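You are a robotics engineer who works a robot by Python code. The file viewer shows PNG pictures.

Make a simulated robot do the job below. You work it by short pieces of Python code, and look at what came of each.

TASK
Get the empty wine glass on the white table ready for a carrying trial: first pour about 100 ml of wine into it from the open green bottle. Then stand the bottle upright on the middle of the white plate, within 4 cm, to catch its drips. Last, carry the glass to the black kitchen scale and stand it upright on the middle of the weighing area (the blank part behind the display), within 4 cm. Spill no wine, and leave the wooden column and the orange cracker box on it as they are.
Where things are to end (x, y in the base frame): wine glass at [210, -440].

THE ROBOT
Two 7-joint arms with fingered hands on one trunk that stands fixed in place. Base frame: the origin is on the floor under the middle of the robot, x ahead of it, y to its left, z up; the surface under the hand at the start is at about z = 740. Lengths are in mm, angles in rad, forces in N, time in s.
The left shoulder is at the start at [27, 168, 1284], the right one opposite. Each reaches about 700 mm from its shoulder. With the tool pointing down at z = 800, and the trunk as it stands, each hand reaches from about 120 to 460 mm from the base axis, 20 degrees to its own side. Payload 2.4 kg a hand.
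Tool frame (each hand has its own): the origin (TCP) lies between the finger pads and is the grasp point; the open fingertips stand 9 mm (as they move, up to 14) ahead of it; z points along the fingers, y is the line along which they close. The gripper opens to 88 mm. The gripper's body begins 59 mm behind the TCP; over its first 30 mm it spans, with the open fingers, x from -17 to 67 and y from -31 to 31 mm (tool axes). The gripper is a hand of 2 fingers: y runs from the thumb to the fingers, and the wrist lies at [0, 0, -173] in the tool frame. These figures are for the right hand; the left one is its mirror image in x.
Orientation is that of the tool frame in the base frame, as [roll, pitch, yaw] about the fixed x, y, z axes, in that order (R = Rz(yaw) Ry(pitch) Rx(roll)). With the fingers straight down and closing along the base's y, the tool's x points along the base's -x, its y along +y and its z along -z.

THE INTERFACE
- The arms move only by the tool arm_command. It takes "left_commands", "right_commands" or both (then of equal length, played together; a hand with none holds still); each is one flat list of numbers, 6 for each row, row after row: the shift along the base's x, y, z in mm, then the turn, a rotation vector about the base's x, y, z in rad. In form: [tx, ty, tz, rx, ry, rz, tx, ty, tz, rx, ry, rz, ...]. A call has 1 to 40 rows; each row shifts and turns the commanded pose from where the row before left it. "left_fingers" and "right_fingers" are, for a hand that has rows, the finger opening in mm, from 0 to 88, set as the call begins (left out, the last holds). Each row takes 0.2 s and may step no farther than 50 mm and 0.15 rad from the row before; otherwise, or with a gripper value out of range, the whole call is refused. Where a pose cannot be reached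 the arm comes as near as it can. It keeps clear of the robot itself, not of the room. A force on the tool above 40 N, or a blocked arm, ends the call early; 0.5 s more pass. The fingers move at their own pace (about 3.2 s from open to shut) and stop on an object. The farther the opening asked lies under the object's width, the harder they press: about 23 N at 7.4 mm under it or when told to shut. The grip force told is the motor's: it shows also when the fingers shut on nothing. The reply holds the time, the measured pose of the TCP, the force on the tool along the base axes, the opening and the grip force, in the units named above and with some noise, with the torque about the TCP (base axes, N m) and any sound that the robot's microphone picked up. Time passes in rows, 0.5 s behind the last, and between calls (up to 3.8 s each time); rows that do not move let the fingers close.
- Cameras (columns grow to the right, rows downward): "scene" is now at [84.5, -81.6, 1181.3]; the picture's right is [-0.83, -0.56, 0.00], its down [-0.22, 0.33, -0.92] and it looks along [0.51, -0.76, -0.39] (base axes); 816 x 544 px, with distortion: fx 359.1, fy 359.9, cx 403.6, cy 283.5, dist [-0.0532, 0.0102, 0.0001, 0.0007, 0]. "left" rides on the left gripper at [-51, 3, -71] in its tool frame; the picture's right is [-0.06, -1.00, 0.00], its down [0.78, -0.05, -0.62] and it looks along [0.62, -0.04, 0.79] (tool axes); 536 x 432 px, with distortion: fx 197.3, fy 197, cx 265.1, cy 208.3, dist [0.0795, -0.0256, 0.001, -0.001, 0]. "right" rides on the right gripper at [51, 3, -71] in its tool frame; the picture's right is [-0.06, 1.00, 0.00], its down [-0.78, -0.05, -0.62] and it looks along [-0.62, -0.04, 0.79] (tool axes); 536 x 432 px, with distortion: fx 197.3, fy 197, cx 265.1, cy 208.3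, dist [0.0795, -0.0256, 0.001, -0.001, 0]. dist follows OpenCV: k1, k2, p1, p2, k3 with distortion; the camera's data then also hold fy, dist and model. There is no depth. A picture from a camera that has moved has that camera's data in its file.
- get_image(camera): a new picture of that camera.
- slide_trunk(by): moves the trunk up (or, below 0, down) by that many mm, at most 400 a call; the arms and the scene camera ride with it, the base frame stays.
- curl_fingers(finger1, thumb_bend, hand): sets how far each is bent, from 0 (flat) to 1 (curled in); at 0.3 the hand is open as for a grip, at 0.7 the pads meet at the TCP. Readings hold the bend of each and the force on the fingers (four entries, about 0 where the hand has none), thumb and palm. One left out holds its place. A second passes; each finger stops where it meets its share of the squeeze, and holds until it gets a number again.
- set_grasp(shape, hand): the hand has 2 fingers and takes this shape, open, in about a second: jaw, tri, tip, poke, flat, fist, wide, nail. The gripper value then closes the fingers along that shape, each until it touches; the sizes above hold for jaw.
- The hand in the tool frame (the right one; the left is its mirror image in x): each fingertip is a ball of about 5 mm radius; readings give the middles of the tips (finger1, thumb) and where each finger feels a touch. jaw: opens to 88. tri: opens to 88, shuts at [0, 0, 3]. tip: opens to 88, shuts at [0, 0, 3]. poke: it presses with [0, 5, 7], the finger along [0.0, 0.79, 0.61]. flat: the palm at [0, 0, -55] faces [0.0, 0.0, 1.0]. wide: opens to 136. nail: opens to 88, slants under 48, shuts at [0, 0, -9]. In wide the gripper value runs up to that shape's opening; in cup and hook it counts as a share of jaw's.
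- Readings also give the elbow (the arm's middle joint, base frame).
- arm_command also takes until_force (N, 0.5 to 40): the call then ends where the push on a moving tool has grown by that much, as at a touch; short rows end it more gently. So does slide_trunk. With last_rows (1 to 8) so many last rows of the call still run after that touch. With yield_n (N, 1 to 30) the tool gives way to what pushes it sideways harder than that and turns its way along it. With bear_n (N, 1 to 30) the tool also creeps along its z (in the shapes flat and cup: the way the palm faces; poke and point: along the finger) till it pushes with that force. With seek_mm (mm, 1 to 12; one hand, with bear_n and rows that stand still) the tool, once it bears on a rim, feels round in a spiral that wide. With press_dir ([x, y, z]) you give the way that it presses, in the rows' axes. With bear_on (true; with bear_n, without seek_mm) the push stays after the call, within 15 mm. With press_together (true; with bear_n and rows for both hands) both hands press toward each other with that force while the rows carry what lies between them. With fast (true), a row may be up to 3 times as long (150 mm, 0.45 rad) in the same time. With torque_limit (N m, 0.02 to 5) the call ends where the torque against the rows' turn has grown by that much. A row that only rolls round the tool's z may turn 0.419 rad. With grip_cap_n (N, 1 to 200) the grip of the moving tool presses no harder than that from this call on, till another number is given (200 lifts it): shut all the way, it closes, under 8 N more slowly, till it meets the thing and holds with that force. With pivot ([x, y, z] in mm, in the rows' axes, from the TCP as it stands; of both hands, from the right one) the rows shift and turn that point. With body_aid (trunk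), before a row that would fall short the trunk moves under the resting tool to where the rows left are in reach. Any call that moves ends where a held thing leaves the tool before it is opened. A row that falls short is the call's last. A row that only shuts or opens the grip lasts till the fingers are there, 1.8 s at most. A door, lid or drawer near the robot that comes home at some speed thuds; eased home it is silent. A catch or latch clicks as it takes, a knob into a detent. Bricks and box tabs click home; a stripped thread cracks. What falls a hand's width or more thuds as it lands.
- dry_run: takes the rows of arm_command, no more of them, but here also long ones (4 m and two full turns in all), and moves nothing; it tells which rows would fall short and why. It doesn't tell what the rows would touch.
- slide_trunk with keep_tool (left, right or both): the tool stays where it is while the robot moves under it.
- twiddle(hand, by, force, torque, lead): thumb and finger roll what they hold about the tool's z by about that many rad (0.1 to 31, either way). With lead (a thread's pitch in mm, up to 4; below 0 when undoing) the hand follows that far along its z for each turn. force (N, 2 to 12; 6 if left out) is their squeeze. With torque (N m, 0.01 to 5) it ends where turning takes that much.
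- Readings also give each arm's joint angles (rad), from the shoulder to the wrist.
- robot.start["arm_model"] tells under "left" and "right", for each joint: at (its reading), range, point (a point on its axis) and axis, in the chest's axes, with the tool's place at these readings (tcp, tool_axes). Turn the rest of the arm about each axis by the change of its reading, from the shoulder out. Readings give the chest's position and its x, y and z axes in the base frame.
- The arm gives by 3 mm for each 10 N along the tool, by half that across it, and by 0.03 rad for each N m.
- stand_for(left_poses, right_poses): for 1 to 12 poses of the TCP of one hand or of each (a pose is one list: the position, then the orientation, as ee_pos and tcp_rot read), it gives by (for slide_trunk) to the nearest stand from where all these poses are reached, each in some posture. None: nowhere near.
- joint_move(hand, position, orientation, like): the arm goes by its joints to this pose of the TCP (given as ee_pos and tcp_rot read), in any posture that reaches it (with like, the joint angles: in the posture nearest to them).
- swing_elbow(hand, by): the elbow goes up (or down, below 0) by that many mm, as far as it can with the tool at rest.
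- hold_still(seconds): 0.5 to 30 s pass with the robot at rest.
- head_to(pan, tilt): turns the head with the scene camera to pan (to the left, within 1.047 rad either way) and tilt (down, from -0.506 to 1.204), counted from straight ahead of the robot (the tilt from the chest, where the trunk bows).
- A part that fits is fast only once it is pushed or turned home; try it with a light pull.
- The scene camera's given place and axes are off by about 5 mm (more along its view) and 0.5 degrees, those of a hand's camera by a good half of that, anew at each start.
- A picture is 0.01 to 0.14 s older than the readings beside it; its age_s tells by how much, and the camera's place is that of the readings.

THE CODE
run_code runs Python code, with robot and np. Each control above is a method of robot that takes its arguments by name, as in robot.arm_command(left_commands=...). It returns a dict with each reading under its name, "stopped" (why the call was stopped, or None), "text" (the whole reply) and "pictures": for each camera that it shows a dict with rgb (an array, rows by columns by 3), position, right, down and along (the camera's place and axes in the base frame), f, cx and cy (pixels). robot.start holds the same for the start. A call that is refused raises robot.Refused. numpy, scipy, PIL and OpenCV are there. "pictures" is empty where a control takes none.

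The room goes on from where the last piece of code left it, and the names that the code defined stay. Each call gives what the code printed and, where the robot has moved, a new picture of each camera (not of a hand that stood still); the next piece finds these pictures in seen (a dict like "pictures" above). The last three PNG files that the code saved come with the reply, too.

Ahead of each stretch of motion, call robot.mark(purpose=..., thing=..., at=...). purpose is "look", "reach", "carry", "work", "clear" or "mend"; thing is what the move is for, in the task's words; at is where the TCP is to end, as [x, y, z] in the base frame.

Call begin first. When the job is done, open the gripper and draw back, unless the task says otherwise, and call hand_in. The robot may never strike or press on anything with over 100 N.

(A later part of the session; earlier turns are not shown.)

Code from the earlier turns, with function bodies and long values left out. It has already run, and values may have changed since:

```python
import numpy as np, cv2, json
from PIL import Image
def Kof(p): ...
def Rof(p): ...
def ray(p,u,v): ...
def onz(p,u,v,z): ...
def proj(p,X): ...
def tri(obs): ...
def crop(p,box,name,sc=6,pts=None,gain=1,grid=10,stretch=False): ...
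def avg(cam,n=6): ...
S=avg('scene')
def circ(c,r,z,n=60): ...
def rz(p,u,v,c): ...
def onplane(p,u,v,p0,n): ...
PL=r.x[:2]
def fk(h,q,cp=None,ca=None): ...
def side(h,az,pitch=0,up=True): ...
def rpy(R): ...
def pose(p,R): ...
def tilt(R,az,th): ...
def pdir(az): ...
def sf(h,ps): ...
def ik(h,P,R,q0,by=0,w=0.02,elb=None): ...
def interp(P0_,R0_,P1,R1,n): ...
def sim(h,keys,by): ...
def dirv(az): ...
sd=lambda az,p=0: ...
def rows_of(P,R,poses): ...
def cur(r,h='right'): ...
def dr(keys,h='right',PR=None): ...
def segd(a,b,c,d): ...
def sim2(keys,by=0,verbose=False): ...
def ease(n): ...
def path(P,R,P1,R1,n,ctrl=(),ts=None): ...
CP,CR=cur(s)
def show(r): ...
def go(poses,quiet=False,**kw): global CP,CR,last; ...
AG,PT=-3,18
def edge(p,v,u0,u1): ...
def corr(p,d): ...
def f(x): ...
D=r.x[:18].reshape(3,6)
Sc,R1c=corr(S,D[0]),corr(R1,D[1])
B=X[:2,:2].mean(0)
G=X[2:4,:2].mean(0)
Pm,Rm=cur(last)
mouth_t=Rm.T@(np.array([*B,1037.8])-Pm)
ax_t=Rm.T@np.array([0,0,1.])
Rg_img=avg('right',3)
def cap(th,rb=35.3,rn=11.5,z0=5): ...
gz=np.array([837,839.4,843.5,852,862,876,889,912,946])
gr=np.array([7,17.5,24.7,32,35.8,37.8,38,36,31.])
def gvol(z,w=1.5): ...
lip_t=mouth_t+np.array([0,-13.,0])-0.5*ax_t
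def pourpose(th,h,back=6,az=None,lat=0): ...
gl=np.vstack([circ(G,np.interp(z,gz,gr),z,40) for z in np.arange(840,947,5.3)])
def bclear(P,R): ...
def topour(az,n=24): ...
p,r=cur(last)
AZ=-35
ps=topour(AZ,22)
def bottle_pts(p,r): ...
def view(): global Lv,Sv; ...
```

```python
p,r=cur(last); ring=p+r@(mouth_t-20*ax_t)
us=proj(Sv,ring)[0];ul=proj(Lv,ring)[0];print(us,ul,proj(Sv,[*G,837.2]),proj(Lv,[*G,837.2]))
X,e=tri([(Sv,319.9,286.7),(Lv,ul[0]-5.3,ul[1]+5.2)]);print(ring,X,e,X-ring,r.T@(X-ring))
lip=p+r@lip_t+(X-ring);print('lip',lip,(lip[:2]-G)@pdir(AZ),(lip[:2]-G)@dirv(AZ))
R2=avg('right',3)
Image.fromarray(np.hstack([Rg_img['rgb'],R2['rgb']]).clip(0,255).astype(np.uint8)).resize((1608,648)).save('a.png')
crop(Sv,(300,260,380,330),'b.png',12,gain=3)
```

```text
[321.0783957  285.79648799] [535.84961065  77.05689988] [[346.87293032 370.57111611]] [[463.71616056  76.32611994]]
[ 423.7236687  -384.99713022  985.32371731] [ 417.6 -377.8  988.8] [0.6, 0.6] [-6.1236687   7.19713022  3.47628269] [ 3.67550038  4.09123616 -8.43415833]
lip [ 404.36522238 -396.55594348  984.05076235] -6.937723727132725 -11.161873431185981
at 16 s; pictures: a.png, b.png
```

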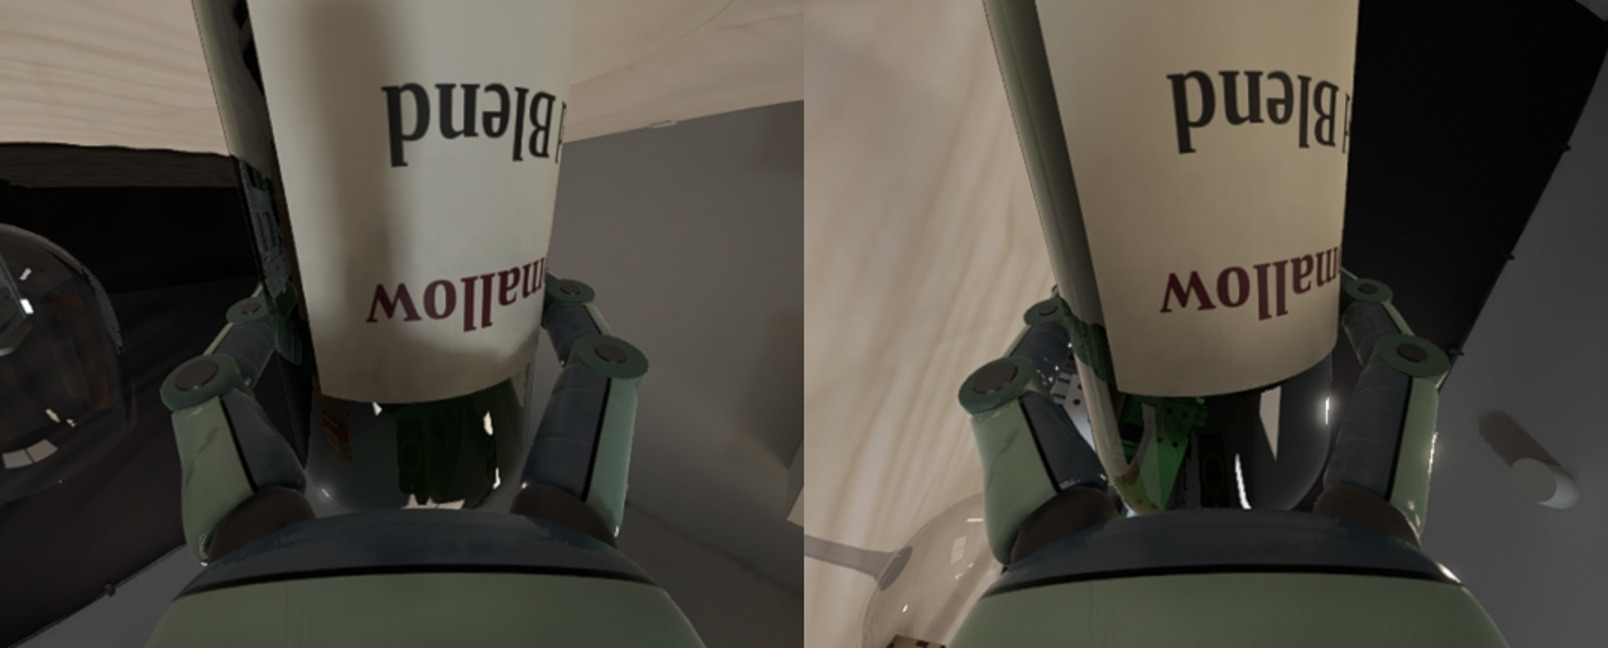

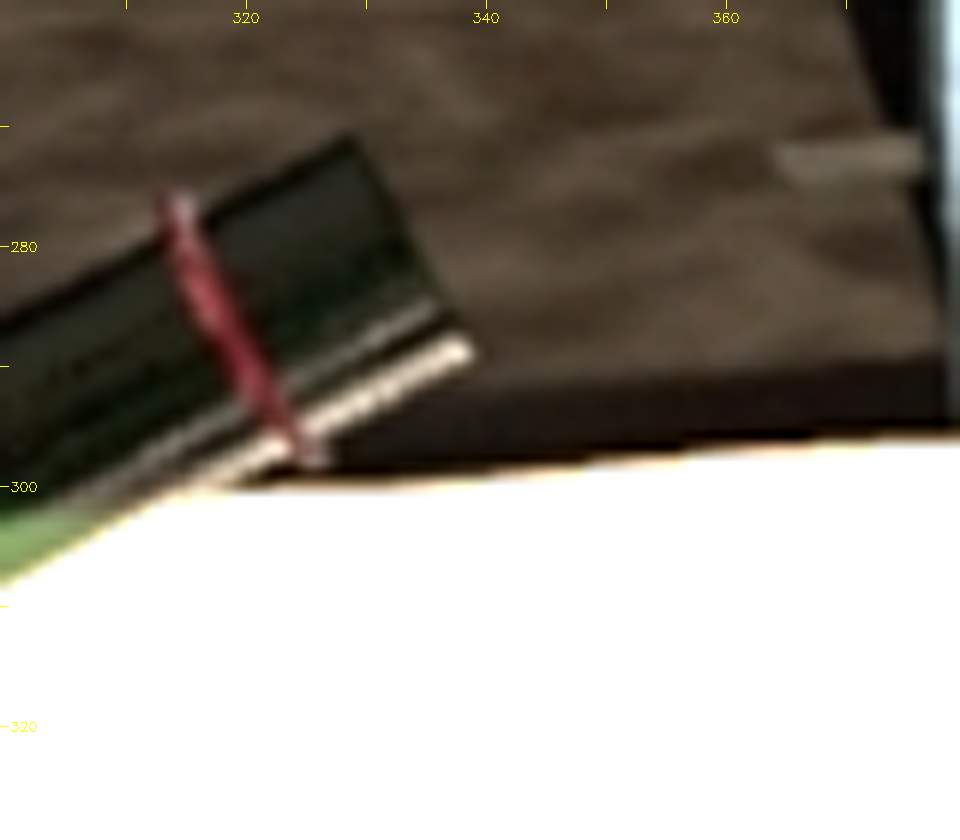

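```python
mouth_t0,ax_t0=mouth_t.copy(),ax_t.copy()
c_t=mouth_t-171*ax_t+np.array([0.5,-2.5,0])
mouth_t=mouth_t+np.array([3.5,3,-9.]); ax_t=(mouth_t-c_t)/np.linalg.norm(mouth_t-c_t); lip_t=mouth_t+np.array([0,-13.,0]);print(ax_t)
def lippath(P1,R1_,n,ts=None):
    l0=CP+CR@lip_t;l1=P1+R1_@lip_t
    return [(l-r@lip_t,r) for l,r in path(l0,CR,l1,R1_,n,ts=ts)]
LAT=1.5
ps=lippath(*pourpose(80,24,lat=LAT),8)
robot.mark(purpose='work',thing='pour wine from the green bottle into the wine glass',at=pourpose(90,17,lat=LAT)[0].tolist())
go(ps+[ps[-1]]*4); print(last['right_mean force'],last.get('right_touch'),last['right_fingertips'],last['right_finger forces'],[k for k in last if 'sound' in k])
view()
```

```text
[-0.93177525  0.03161835 -0.36165613]
{'stopped': None, 'clock': 18.0, 'ee_pos': [513.5, -268.9, 951.1], 'ft_force': [0.2, -0.2, -6.8], 'moment': [-0.13, 0.12, -0.01], 'gripper_width': 64.4, 'grip_force': 23.0, 'joint angles': [0.244, -0.084, 0.318, 1.239, 0.154, 0.103, -0.461], 'elbow': [111.3, -153.5, 1024.7], 'chest position': [11.5, -1.7, 1284.5]}
err [-3.5  0.6 -0.1] [ 0.0015 -0.0017 -0.0034]
[-0.06, 0.19, -7.58] [[0.6, 34.2, 4.5], [0.7, -37.4, -3.4]] [[0.0, 36.0, 3.7], [-0.6, -40.8, 3.1]] [20.2, 0.1, 0.1, 0.0, 27.8, 0.1] []
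at 18 s; pictures: scene, right, a.png, b.png
```

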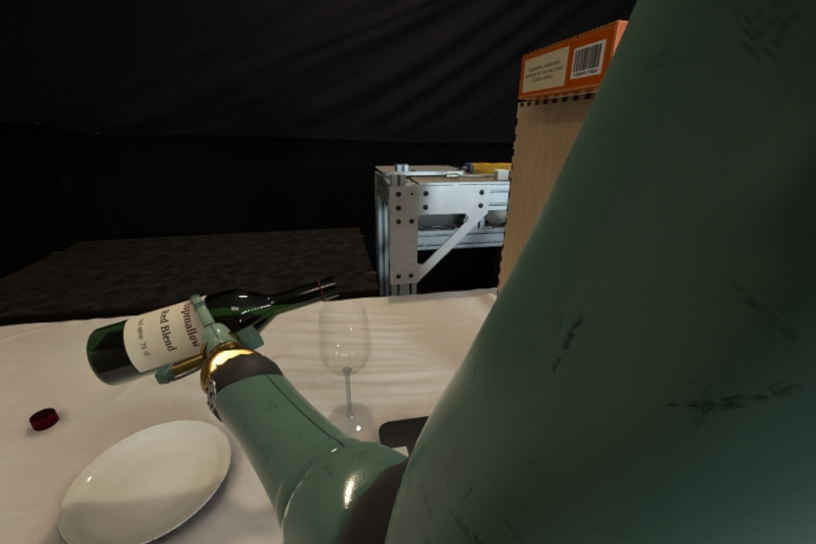

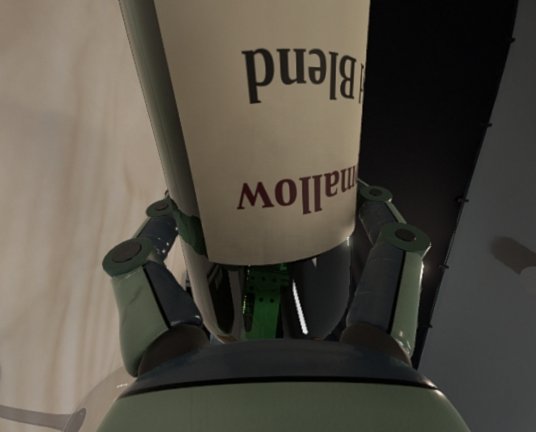

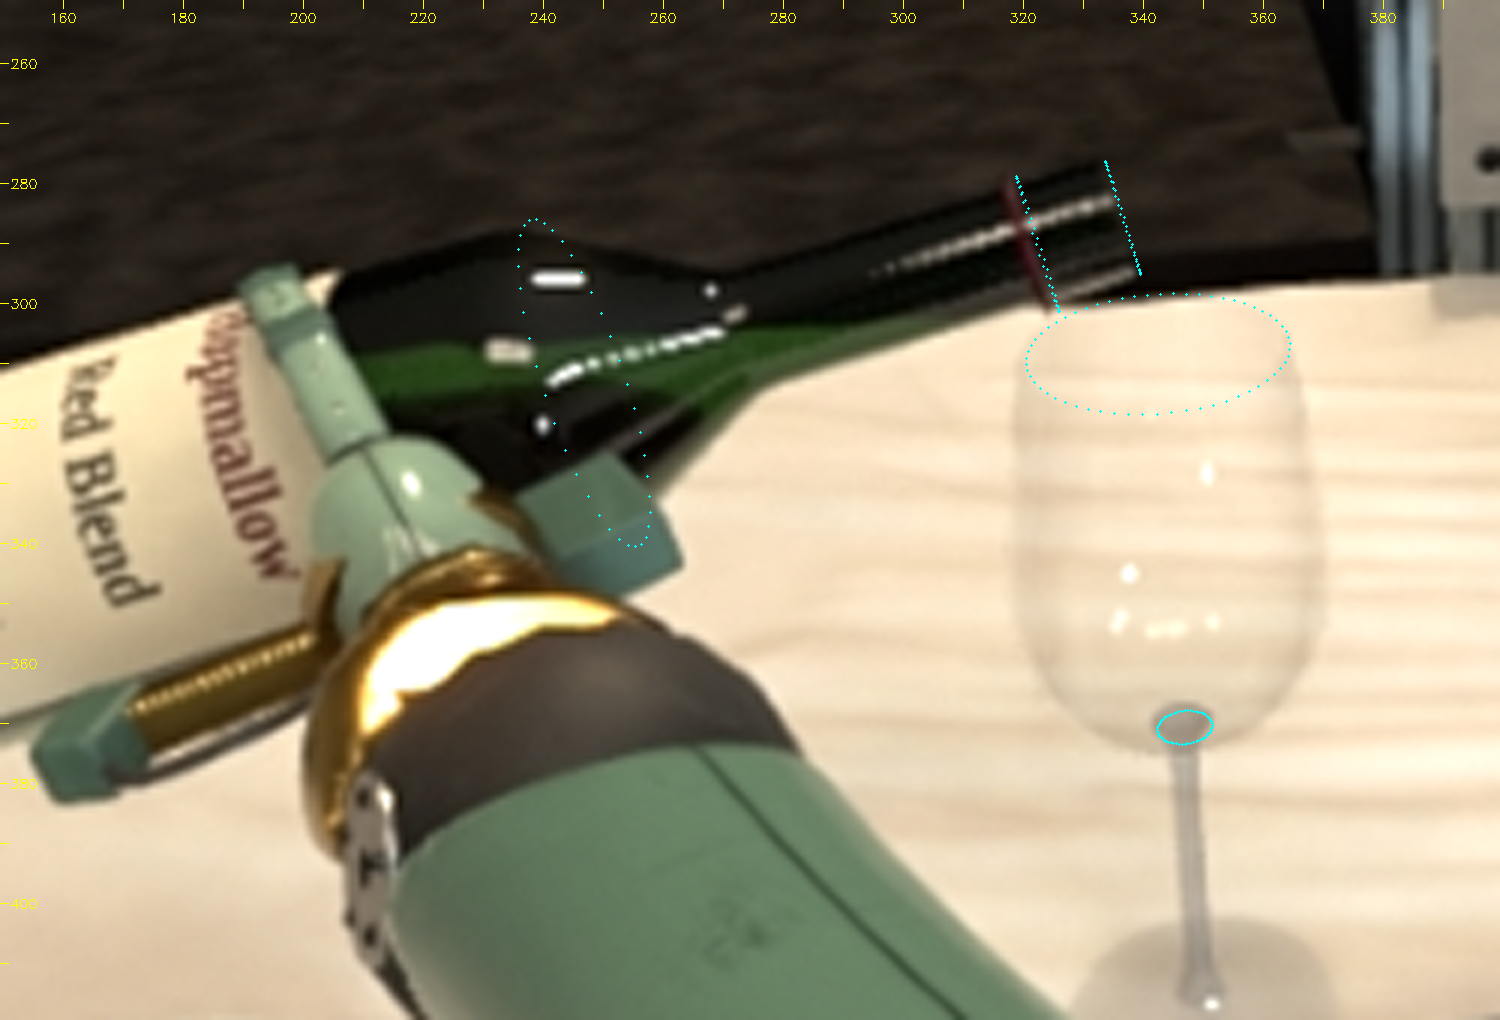

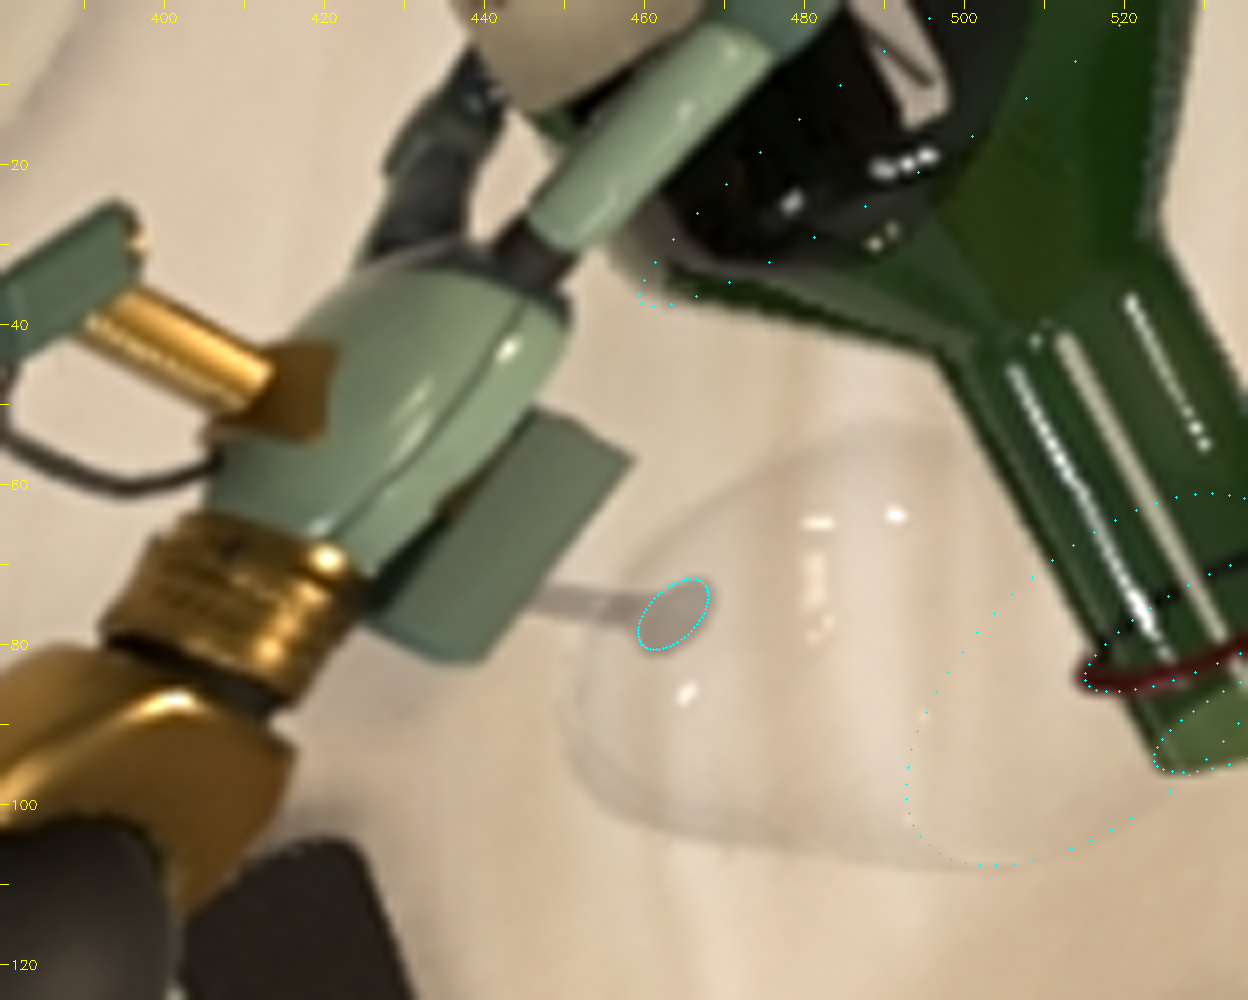

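```python
REF=Sv['rgb'].copy(); REFL=Lv['rgb'].copy()
def hull_mask(p,z,w=1.5,sc=4):
    zs=np.linspace(837+w,z,16); rr=np.interp(zs-w*np.clip((862-zs)/25,0,1),gz,gr)-w*np.clip((zs-835)/20,0,1)
    uv=proj(p,np.vstack([circ(G,r_,z_,40) for z_,r_ in zip(zs,rr)])); H,W=p['rgb'].shape[:2]
    m=np.zeros((H*sc,W*sc),np.uint8); cv2.fillConvexPoly(m,cv2.convexHull(((uv+.5)*sc-.5).round().astype(np.int32)),255)
    return cv2.resize(m,(W,H),interpolation=cv2.INTER_AREA)/255.
BOWL=hull_mask(Sv,925,-2)>.5
def dark(p):
    g=p['rgb'][...,1].astype(float); k=np.median(g[320:380,375:400])/np.median(REF[320:380,375:400,1])
    return (g/(k*REF[...,1]+1e-6)<0.62)&BOWL
LOG=[]
def step(th,n=2,h=17):
    global TH
    TH=th; r=go(lippath(*pourpose(th,h,back=5,lat=2.5),n),quiet=True); p=r['pictures']['scene']; d=int(dark(p).sum())
    LOG.append((r['clock'],th,d,r['right_ft_force'][2],p)); print(r['clock'],round(th,2),d,r['right_ft_force'],r['right_moment'],r['stopped'],[(k,r[k]) for k in r if 'sound' in k or 'hear' in k]); return d
d=step(85,6,19)
while d<6 and TH<91 and not last['stopped']: d=step(TH+0.7)
view()
```

```text
Traceback (most recent call last):
  File "code22", line 17, in <module>
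    d=step(85,6,19)
  File "code22", line 15, in step
    TH=th; r=go(lippath(*pourpose(th,h,back=5,lat=2.5),n),quiet=True); p=r['pictures']['scene']; d=int(dark(p).sum())
                                                                         ~~~~~~~~~~~~~^^^^^^^^^
KeyError: 'scene'
at 20 s; pictures: scene, right
```

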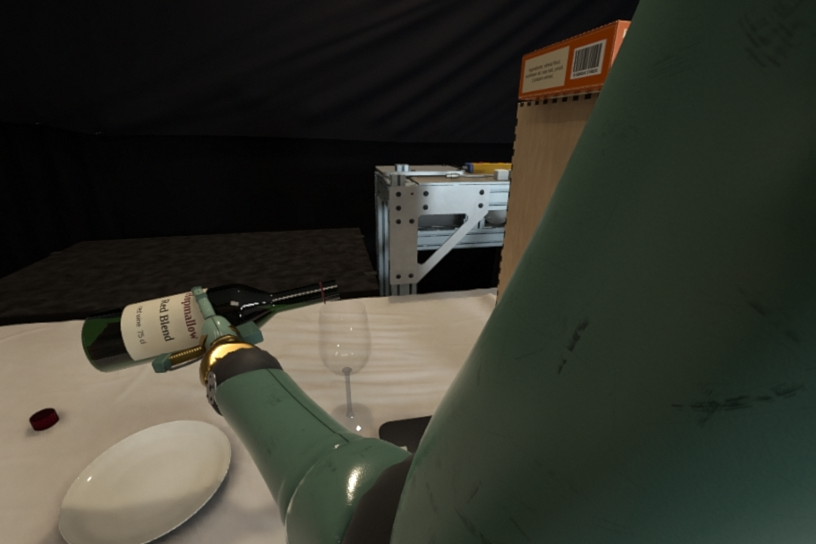

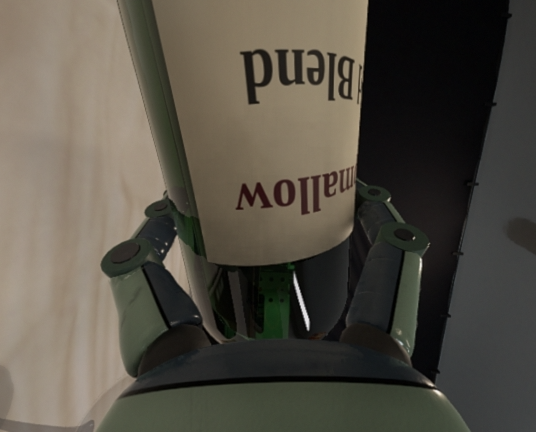

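```python
ZS=np.arange(840,905,2.);AR=np.array([hull_mask(Sv,z).sum() for z in ZS]);VS=np.array([gvol(z) for z in ZS])
print(np.c_[ZS,AR,VS][::2].round().T)
def gauge():
    p=robot.get_image(camera='scene')['pictures']['scene']; m=dark(p)
    o=cv2.morphologyEx(m.astype(np.uint8),cv2.MORPH_OPEN,np.ones((1,12),np.uint8))
    return int(m.sum()),float(np.interp(o.sum(),AR,VS)),p
def step(th,n=2,h=17):
    global TH
    TH=th; r=go(lippath(*pourpose(th,h,back=5,lat=2.5),n),quiet=True); d,v,p=gauge()
    LOG.append((r['clock'],th,d,v,r['right_ft_force'][2],p)); print(r['clock'],round(th,2),d,round(v),r['right_ft_force'],r['right_moment'],r['stopped']); return d,v
print(gauge()[:2],gauge()[:2]);show(last);print(last.get('right_touch'),last['right_fingertips'])
view()
```

```text
[[ 840.  844.  848.  852.  856.  860.  864.  868.  872.  876.  880.  884.  888.  892.  896.  900.  904.]
 [ 162.  433.  603.  774.  905. 1046. 1173. 1294. 1409. 1530. 1644. 1758. 1869. 1973. 2073. 2175. 2278.]
 [   1.    5.   13.   23.   36.   49.   64.   79.   95.  111.  128.  144.  161.  178.  194.  210.  226.]]
(0, 0.520678239802867) (0, 0.520678239802867)
{'stopped': None, 'clock': 19.7, 'ee_pos': [515.4, -270.0, 960.9], 'ft_force': [0.6, 0.0, -8.1], 'moment': [-0.13, 0.14, 0.01], 'gripper_width': 64.0, 'grip_force': 22.9, 'joint angles': [0.241, -0.073, 0.304, 1.262, 0.195, 0.106, -0.408], 'elbow': [110.2, -155.9, 1022.9], 'chest position': [11.5, -1.7, 1284.5]}
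[[0.4, 32.8, 4.3], [-0.3, -39.1, -4.4]] [[-0.1, 34.7, 4.2], [-0.9, -41.0, 1.9]]
at 23 s; pictures: a.png, b.png
```

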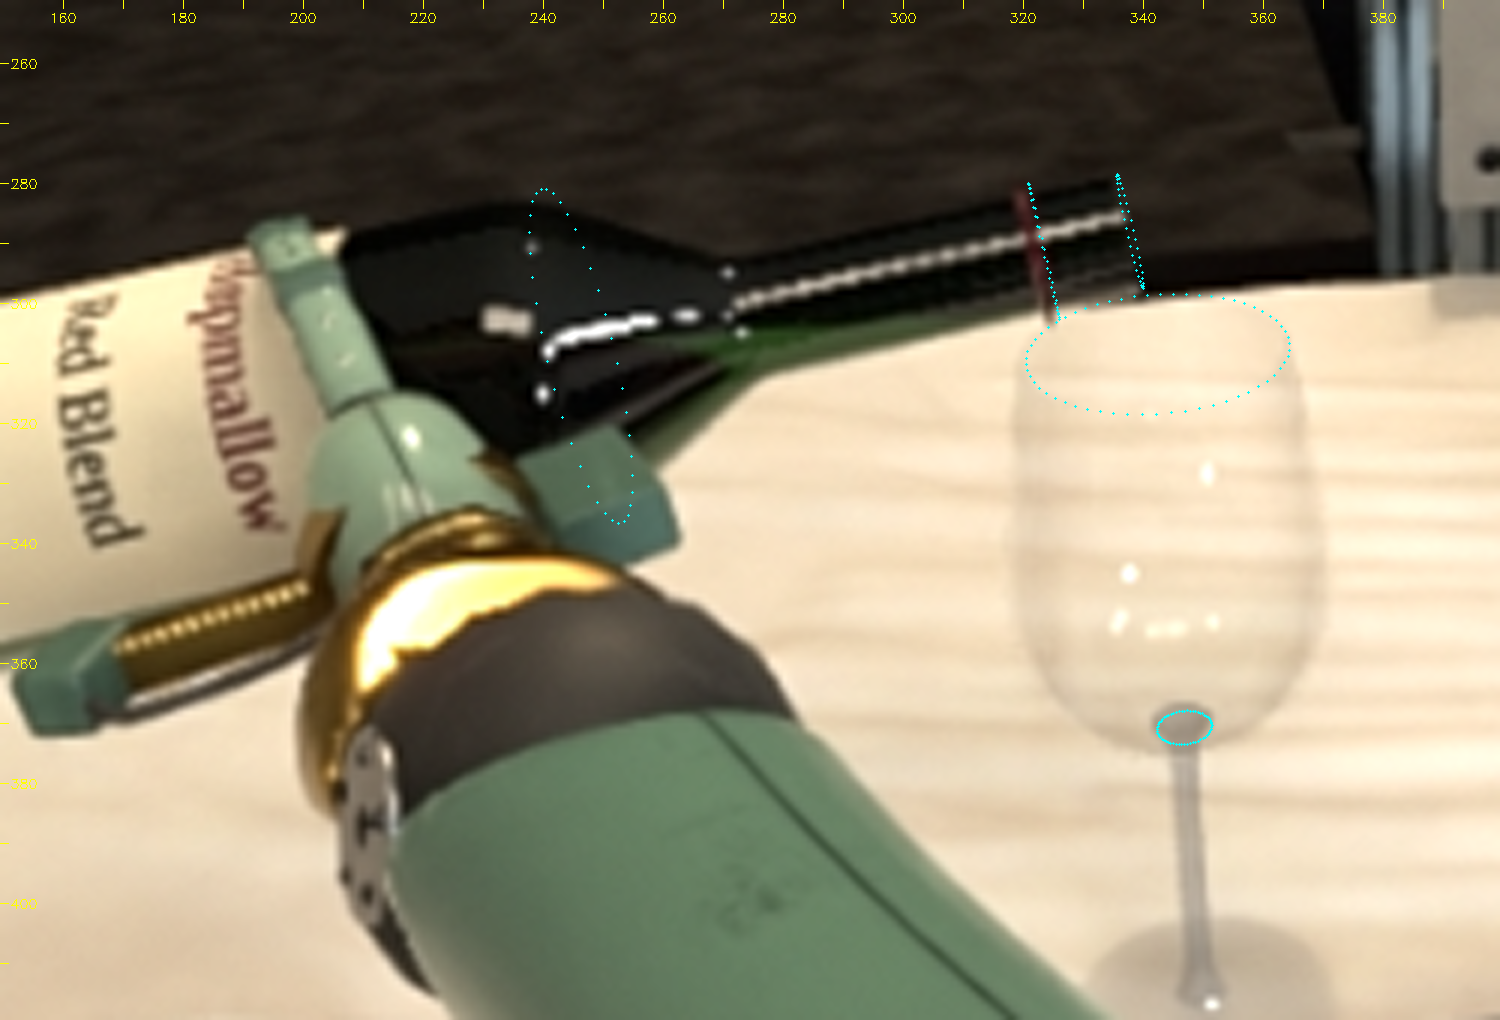

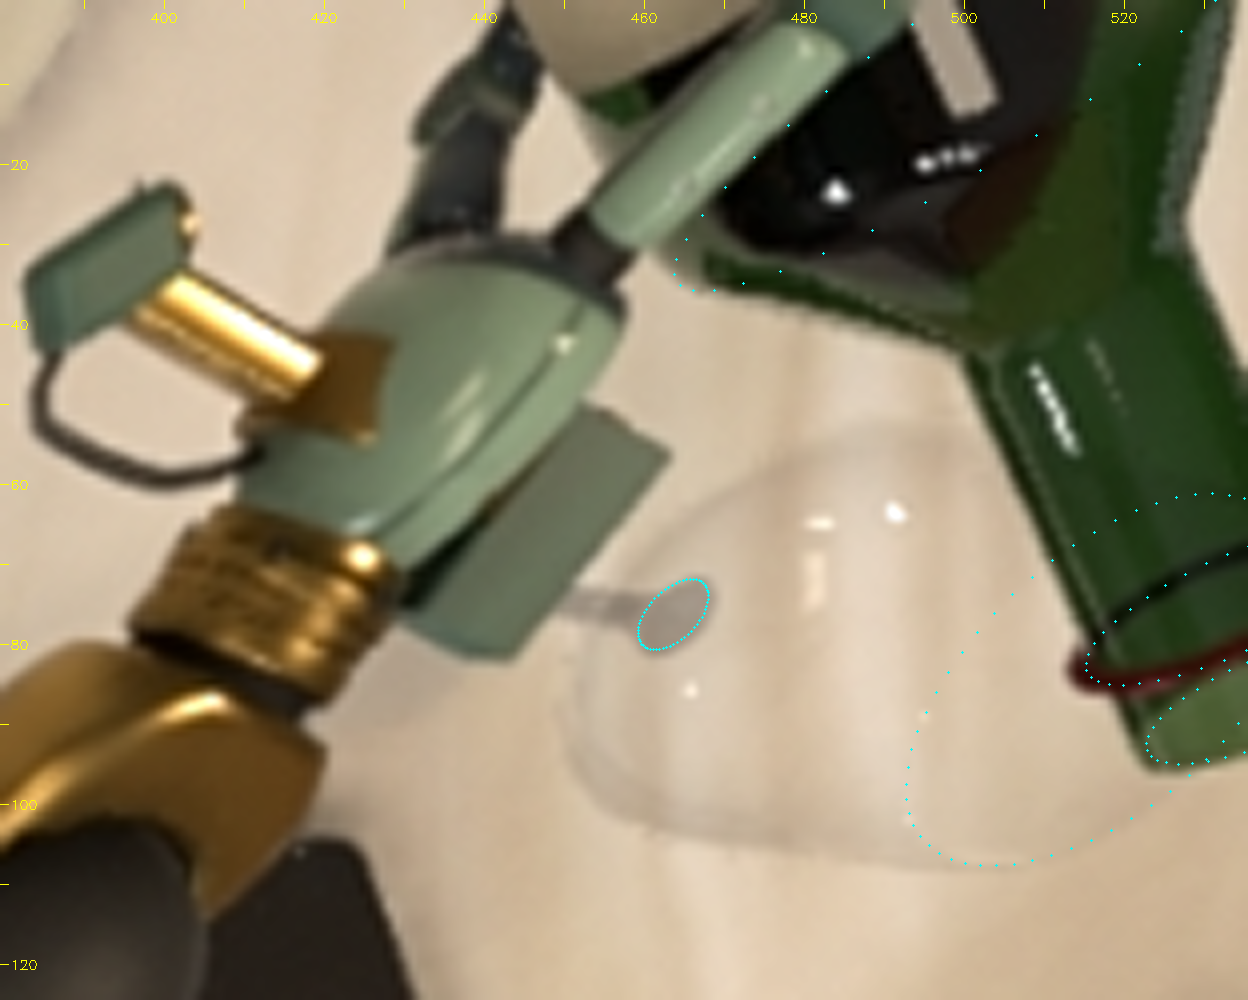

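```python
def step(th,n=2,h=18):
    global TH
    TH=th; r=go(lippath(*pourpose(th,h,back=4,lat=3),n),quiet=True); d,v,p=gauge()
    LOG.append((r['clock'],th,d,v,r['right_ft_force'][2],p)); print(r['clock'],round(th,2),d,round(v),r['right_ft_force'],r['right_moment'],r['right_gripper_width'],r['stopped']); return d,v
d,v=step(86.5,3)
while d<6 and TH<89.9 and not last['stopped']: d,v=step(TH+0.7)
crop(LOG[-1][-1],(260,265,400,400),'a.png',7,gain=1.5)
print([l for l in last['text'].split('\n') if not l.startswith('left')])
```

```text
23.8 86.5 0 1 [-0.5, 0.0, -7.8] [-0.1, 0.1, -0.02] 64.0 None
24.5 87.2 0 1 [0.9, 0.2, -7.8] [-0.11, 0.11, -0.02] 64.0 None
25.4 87.9 0 1 [0.5, -0.5, -8.4] [-0.11, 0.09, 0.0] 64.0 None
26.3 88.6 0 1 [-0.5, 0.0, -7.4] [-0.16, 0.14, 0.01] 64.0 None
27.2 89.3 0 1 [0.7, 0.6, -7.9] [-0.09, 0.1, 0.03] 64.0 None
28.0 90.0 18 1 [0.6, -0.8, -8.2] [-0.1, 0.11, 0.01] 64.0 None
['clock: 28.0', 'right_ee_pos: [516.4, -271.5, 973.0]', 'right_tcp_rot: [1.568, -0.005, 1.272]', 'right_ft_force: [0.6, -0.8, -8.2]', 'right_moment: [-0.1, 0.11, 0.01]', 'right_gripper_width: 64.0', 'right_grip_force: 22.6', 'right_shape: jaw', 'right_bend: [0.43, 0.41]', 'right_finger forces: [21.2, 0.0, 0.1, 0.0, 28.8, 0.1]', 'right_fingertips: [[-0.1, 34.7, 4.2], [-0.9, -41.0, 1.9]]', 'right_touch: [[0.1, 32.7, 4.2], [-0.2, -39.7, -4.4]]', 'right_joint angles: [0.232, -0.063, 0.291, 1.3, 0.239, 0.103, -0.353]', 'right_elbow: [109.1, -158.9, 1024.9]', "right joints allow a turn about the tool's z of: [4.189, -3.665]", 'trunk travel left (down, up): [-513.0, 337.0]', 'chest position: [11.5, -1.8, 1284.5]', 'chest axes: [[0.9995, 0.0, -0.0309], [0.0, 1.0, 0.0009], [0.0309, -0.0009, 0.9995]]', 'head pan, tilt: [-0.977, 0.401]']
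at 28 s; pictures: scene, right, a.png
```

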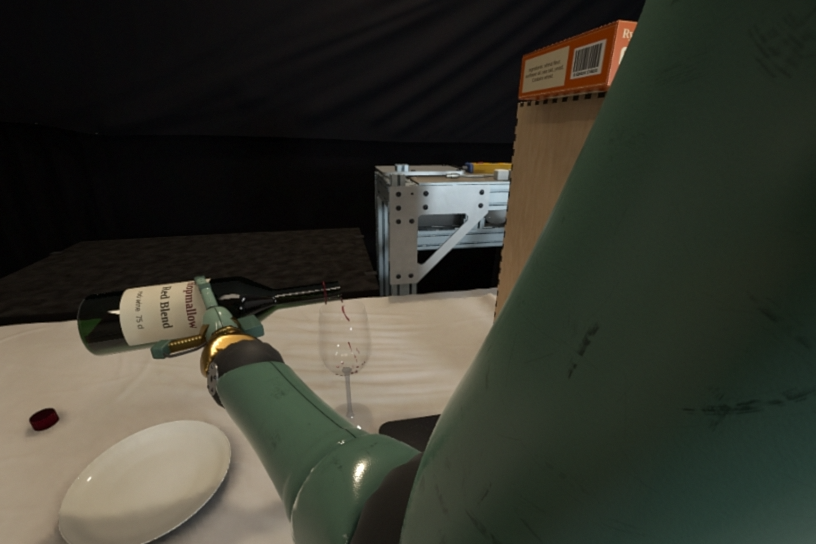

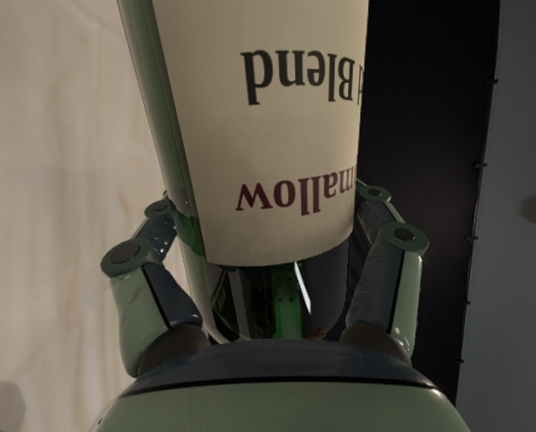

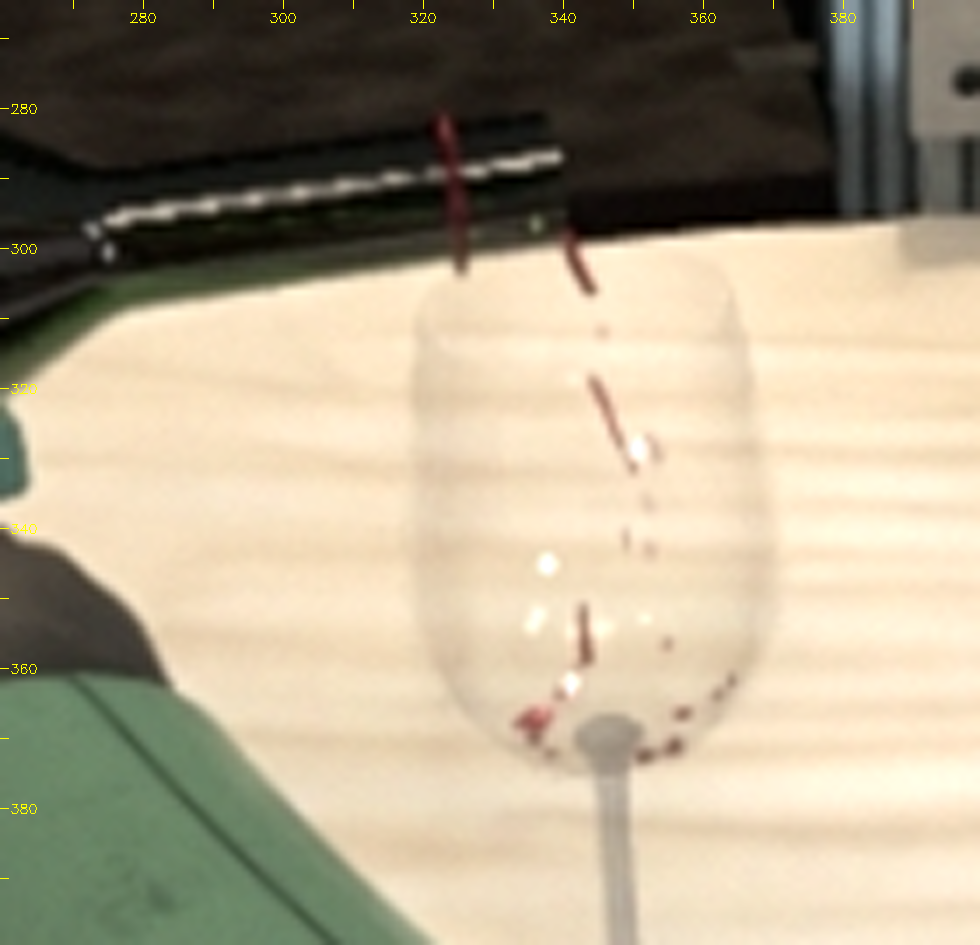

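```python
d,v,p=gauge();print(d,v); crop(p,(290,275,400,390),'b.png',7,gain=1.5)
for th in [90.7,91.3]:
    if d<800: d,v=step(th)
crop(LOG[-1][-1],(290,275,400,390),'a.png',7,gain=1.5)
```

```text
876 29.65648357250939
at 32 s; pictures: b.png, a.png
```

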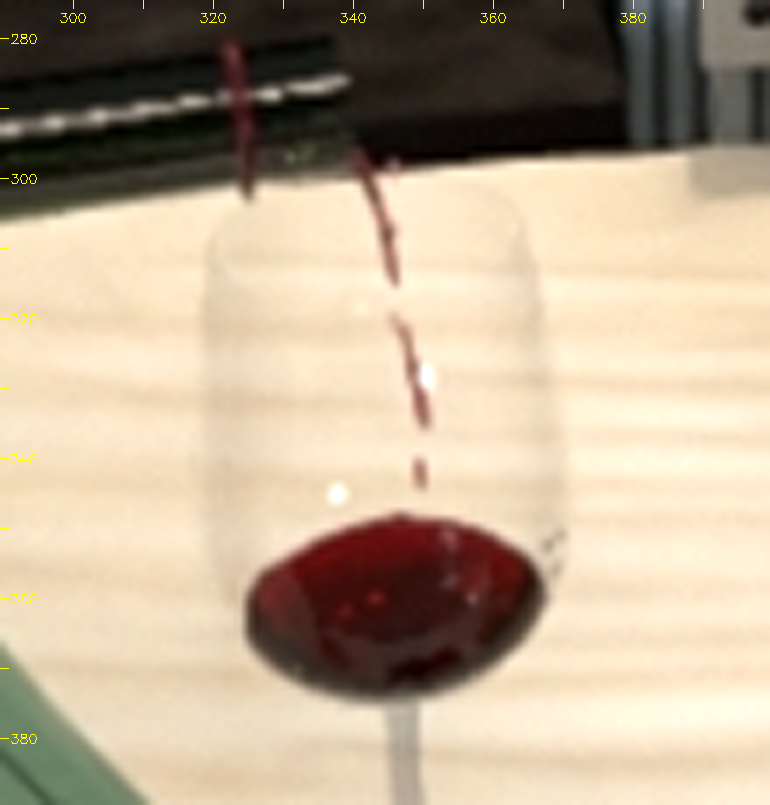

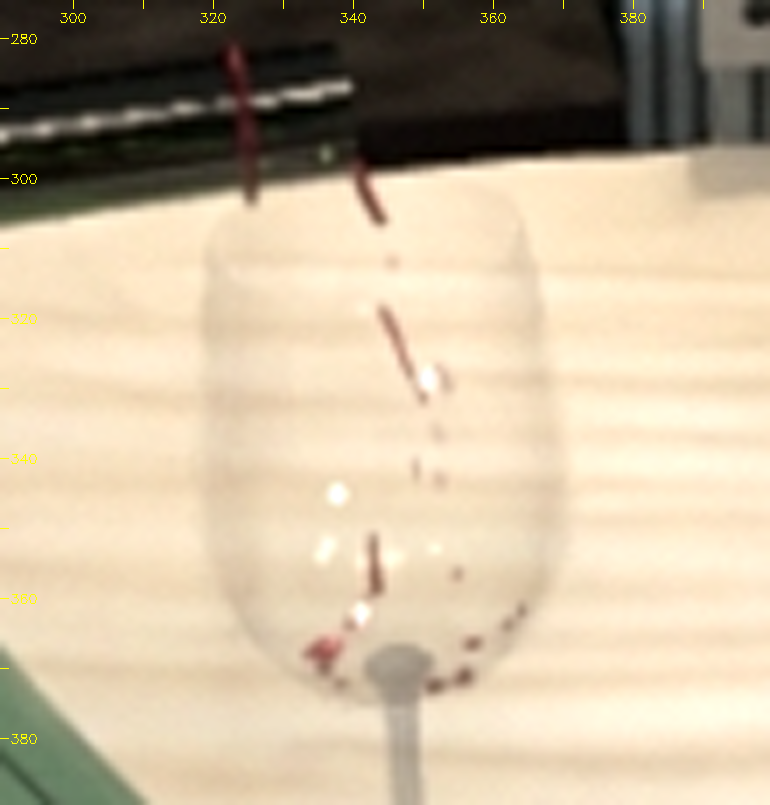

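```python
try:
    d,v,p=gauge();print('start',d,v); hist=[v]; rate=5.
    for i in range(25):
        if v+1.2*rate>=100: break
        d,v=step(TH+(0.2 if rate<5.5 and TH<93 else 0.03),n=1); hist.append(v)
        k=min(3,len(hist)-1); rate=max((hist[-1]-hist[-1-k])/k,1)
        if last['stopped']: break
finally:
    ps=lippath(*pourpose(78,24,back=4,lat=3),6,ts=[.15,.38,.62,.82,.95,1]); go(ps+[ps[-1]]*5)
print(last.get('right_mean force'),gauge()[:2],last.get('right_touch'),last['right_fingertips'])
view()
```

```text
start 999 43.32022262230318
36.1 90.2 1002 40 [0.2, -0.1, -7.8] [-0.07, 0.09, 0.0] 64.0 None
36.9 90.4 1047 44 [0.1, -0.5, -6.7] [-0.11, 0.07, 0.01] 64.0 None
37.5 90.6 1054 42 [-1.3, -0.7, -7.3] [-0.12, 0.09, -0.02] 64.0 None
37.9 90.8 1132 53 [-0.1, -0.1, -6.9] [-0.13, 0.09, -0.01] 64.0 None
38.6 91.0 1174 51 [-0.6, 0.3, -6.6] [-0.11, 0.1, 0.0] 64.0 None
39.4 91.2 1256 61 [-0.1, -0.7, -6.6] [-0.09, 0.04, 0.01] 64.0 None
39.7 91.23 1264 68 [-0.4, -0.1, -7.6] [-0.08, 0.07, 0.01] 64.0 None
40.2 91.43 1308 72 [-0.5, -0.4, -7.0] [-0.12, 0.11, -0.03] 64.0 None
40.6 91.46 1297 71 [-0.2, -0.5, -6.1] [-0.08, 0.1, -0.01] 64.0 None
41.3 91.66 1360 78 [-0.9, -0.3, -6.8] [-0.04, 0.11, -0.02] 64.0 None
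41.8 91.86 1436 86 [0.1, -0.4, -6.5] [-0.09, 0.08, 0.0] 64.0 None
42.3 92.06 1438 91 [0.0, 0.3, -7.0] [-0.05, 0.07, 0.0] 64.0 None
42.8 92.09 1457 91 [-0.4, 1.0, -7.2] [-0.09, 0.1, -0.02] 64.0 None
43.1 92.29 1489 97 [0.2, -0.3, -6.4] [-0.1, 0.06, -0.03] 64.0 None
{'stopped': None, 'clock': 46.1, 'ee_pos': [515.2, -271.8, 944.7], 'ft_force': [0.1, -0.3, -7.0], 'moment': [-0.16, 0.11, 0.01], 'gripper_width': 64.0, 'grip_force': 23.2, 'joint angles': [0.257, -0.072, 0.319, 1.203, 0.131, 0.113, -0.468], 'elbow': [114.7, -156.8, 1025.9], 'chest position': [11.4, -1.6, 1284.5]}
err [-1.5  0.8 -0.6] [-0.0007  0.0009 -0.0018]
[0.01, -0.04, -6.56] (1487, 103.07151150418743) [[0.2, 32.7, 4.1], [-0.5, -39.2, -4.0]] [[-0.1, 34.7, 4.2], [-0.9, -41.0, 1.9]]
at 46 s; pictures: scene, right, a.png, b.png
```

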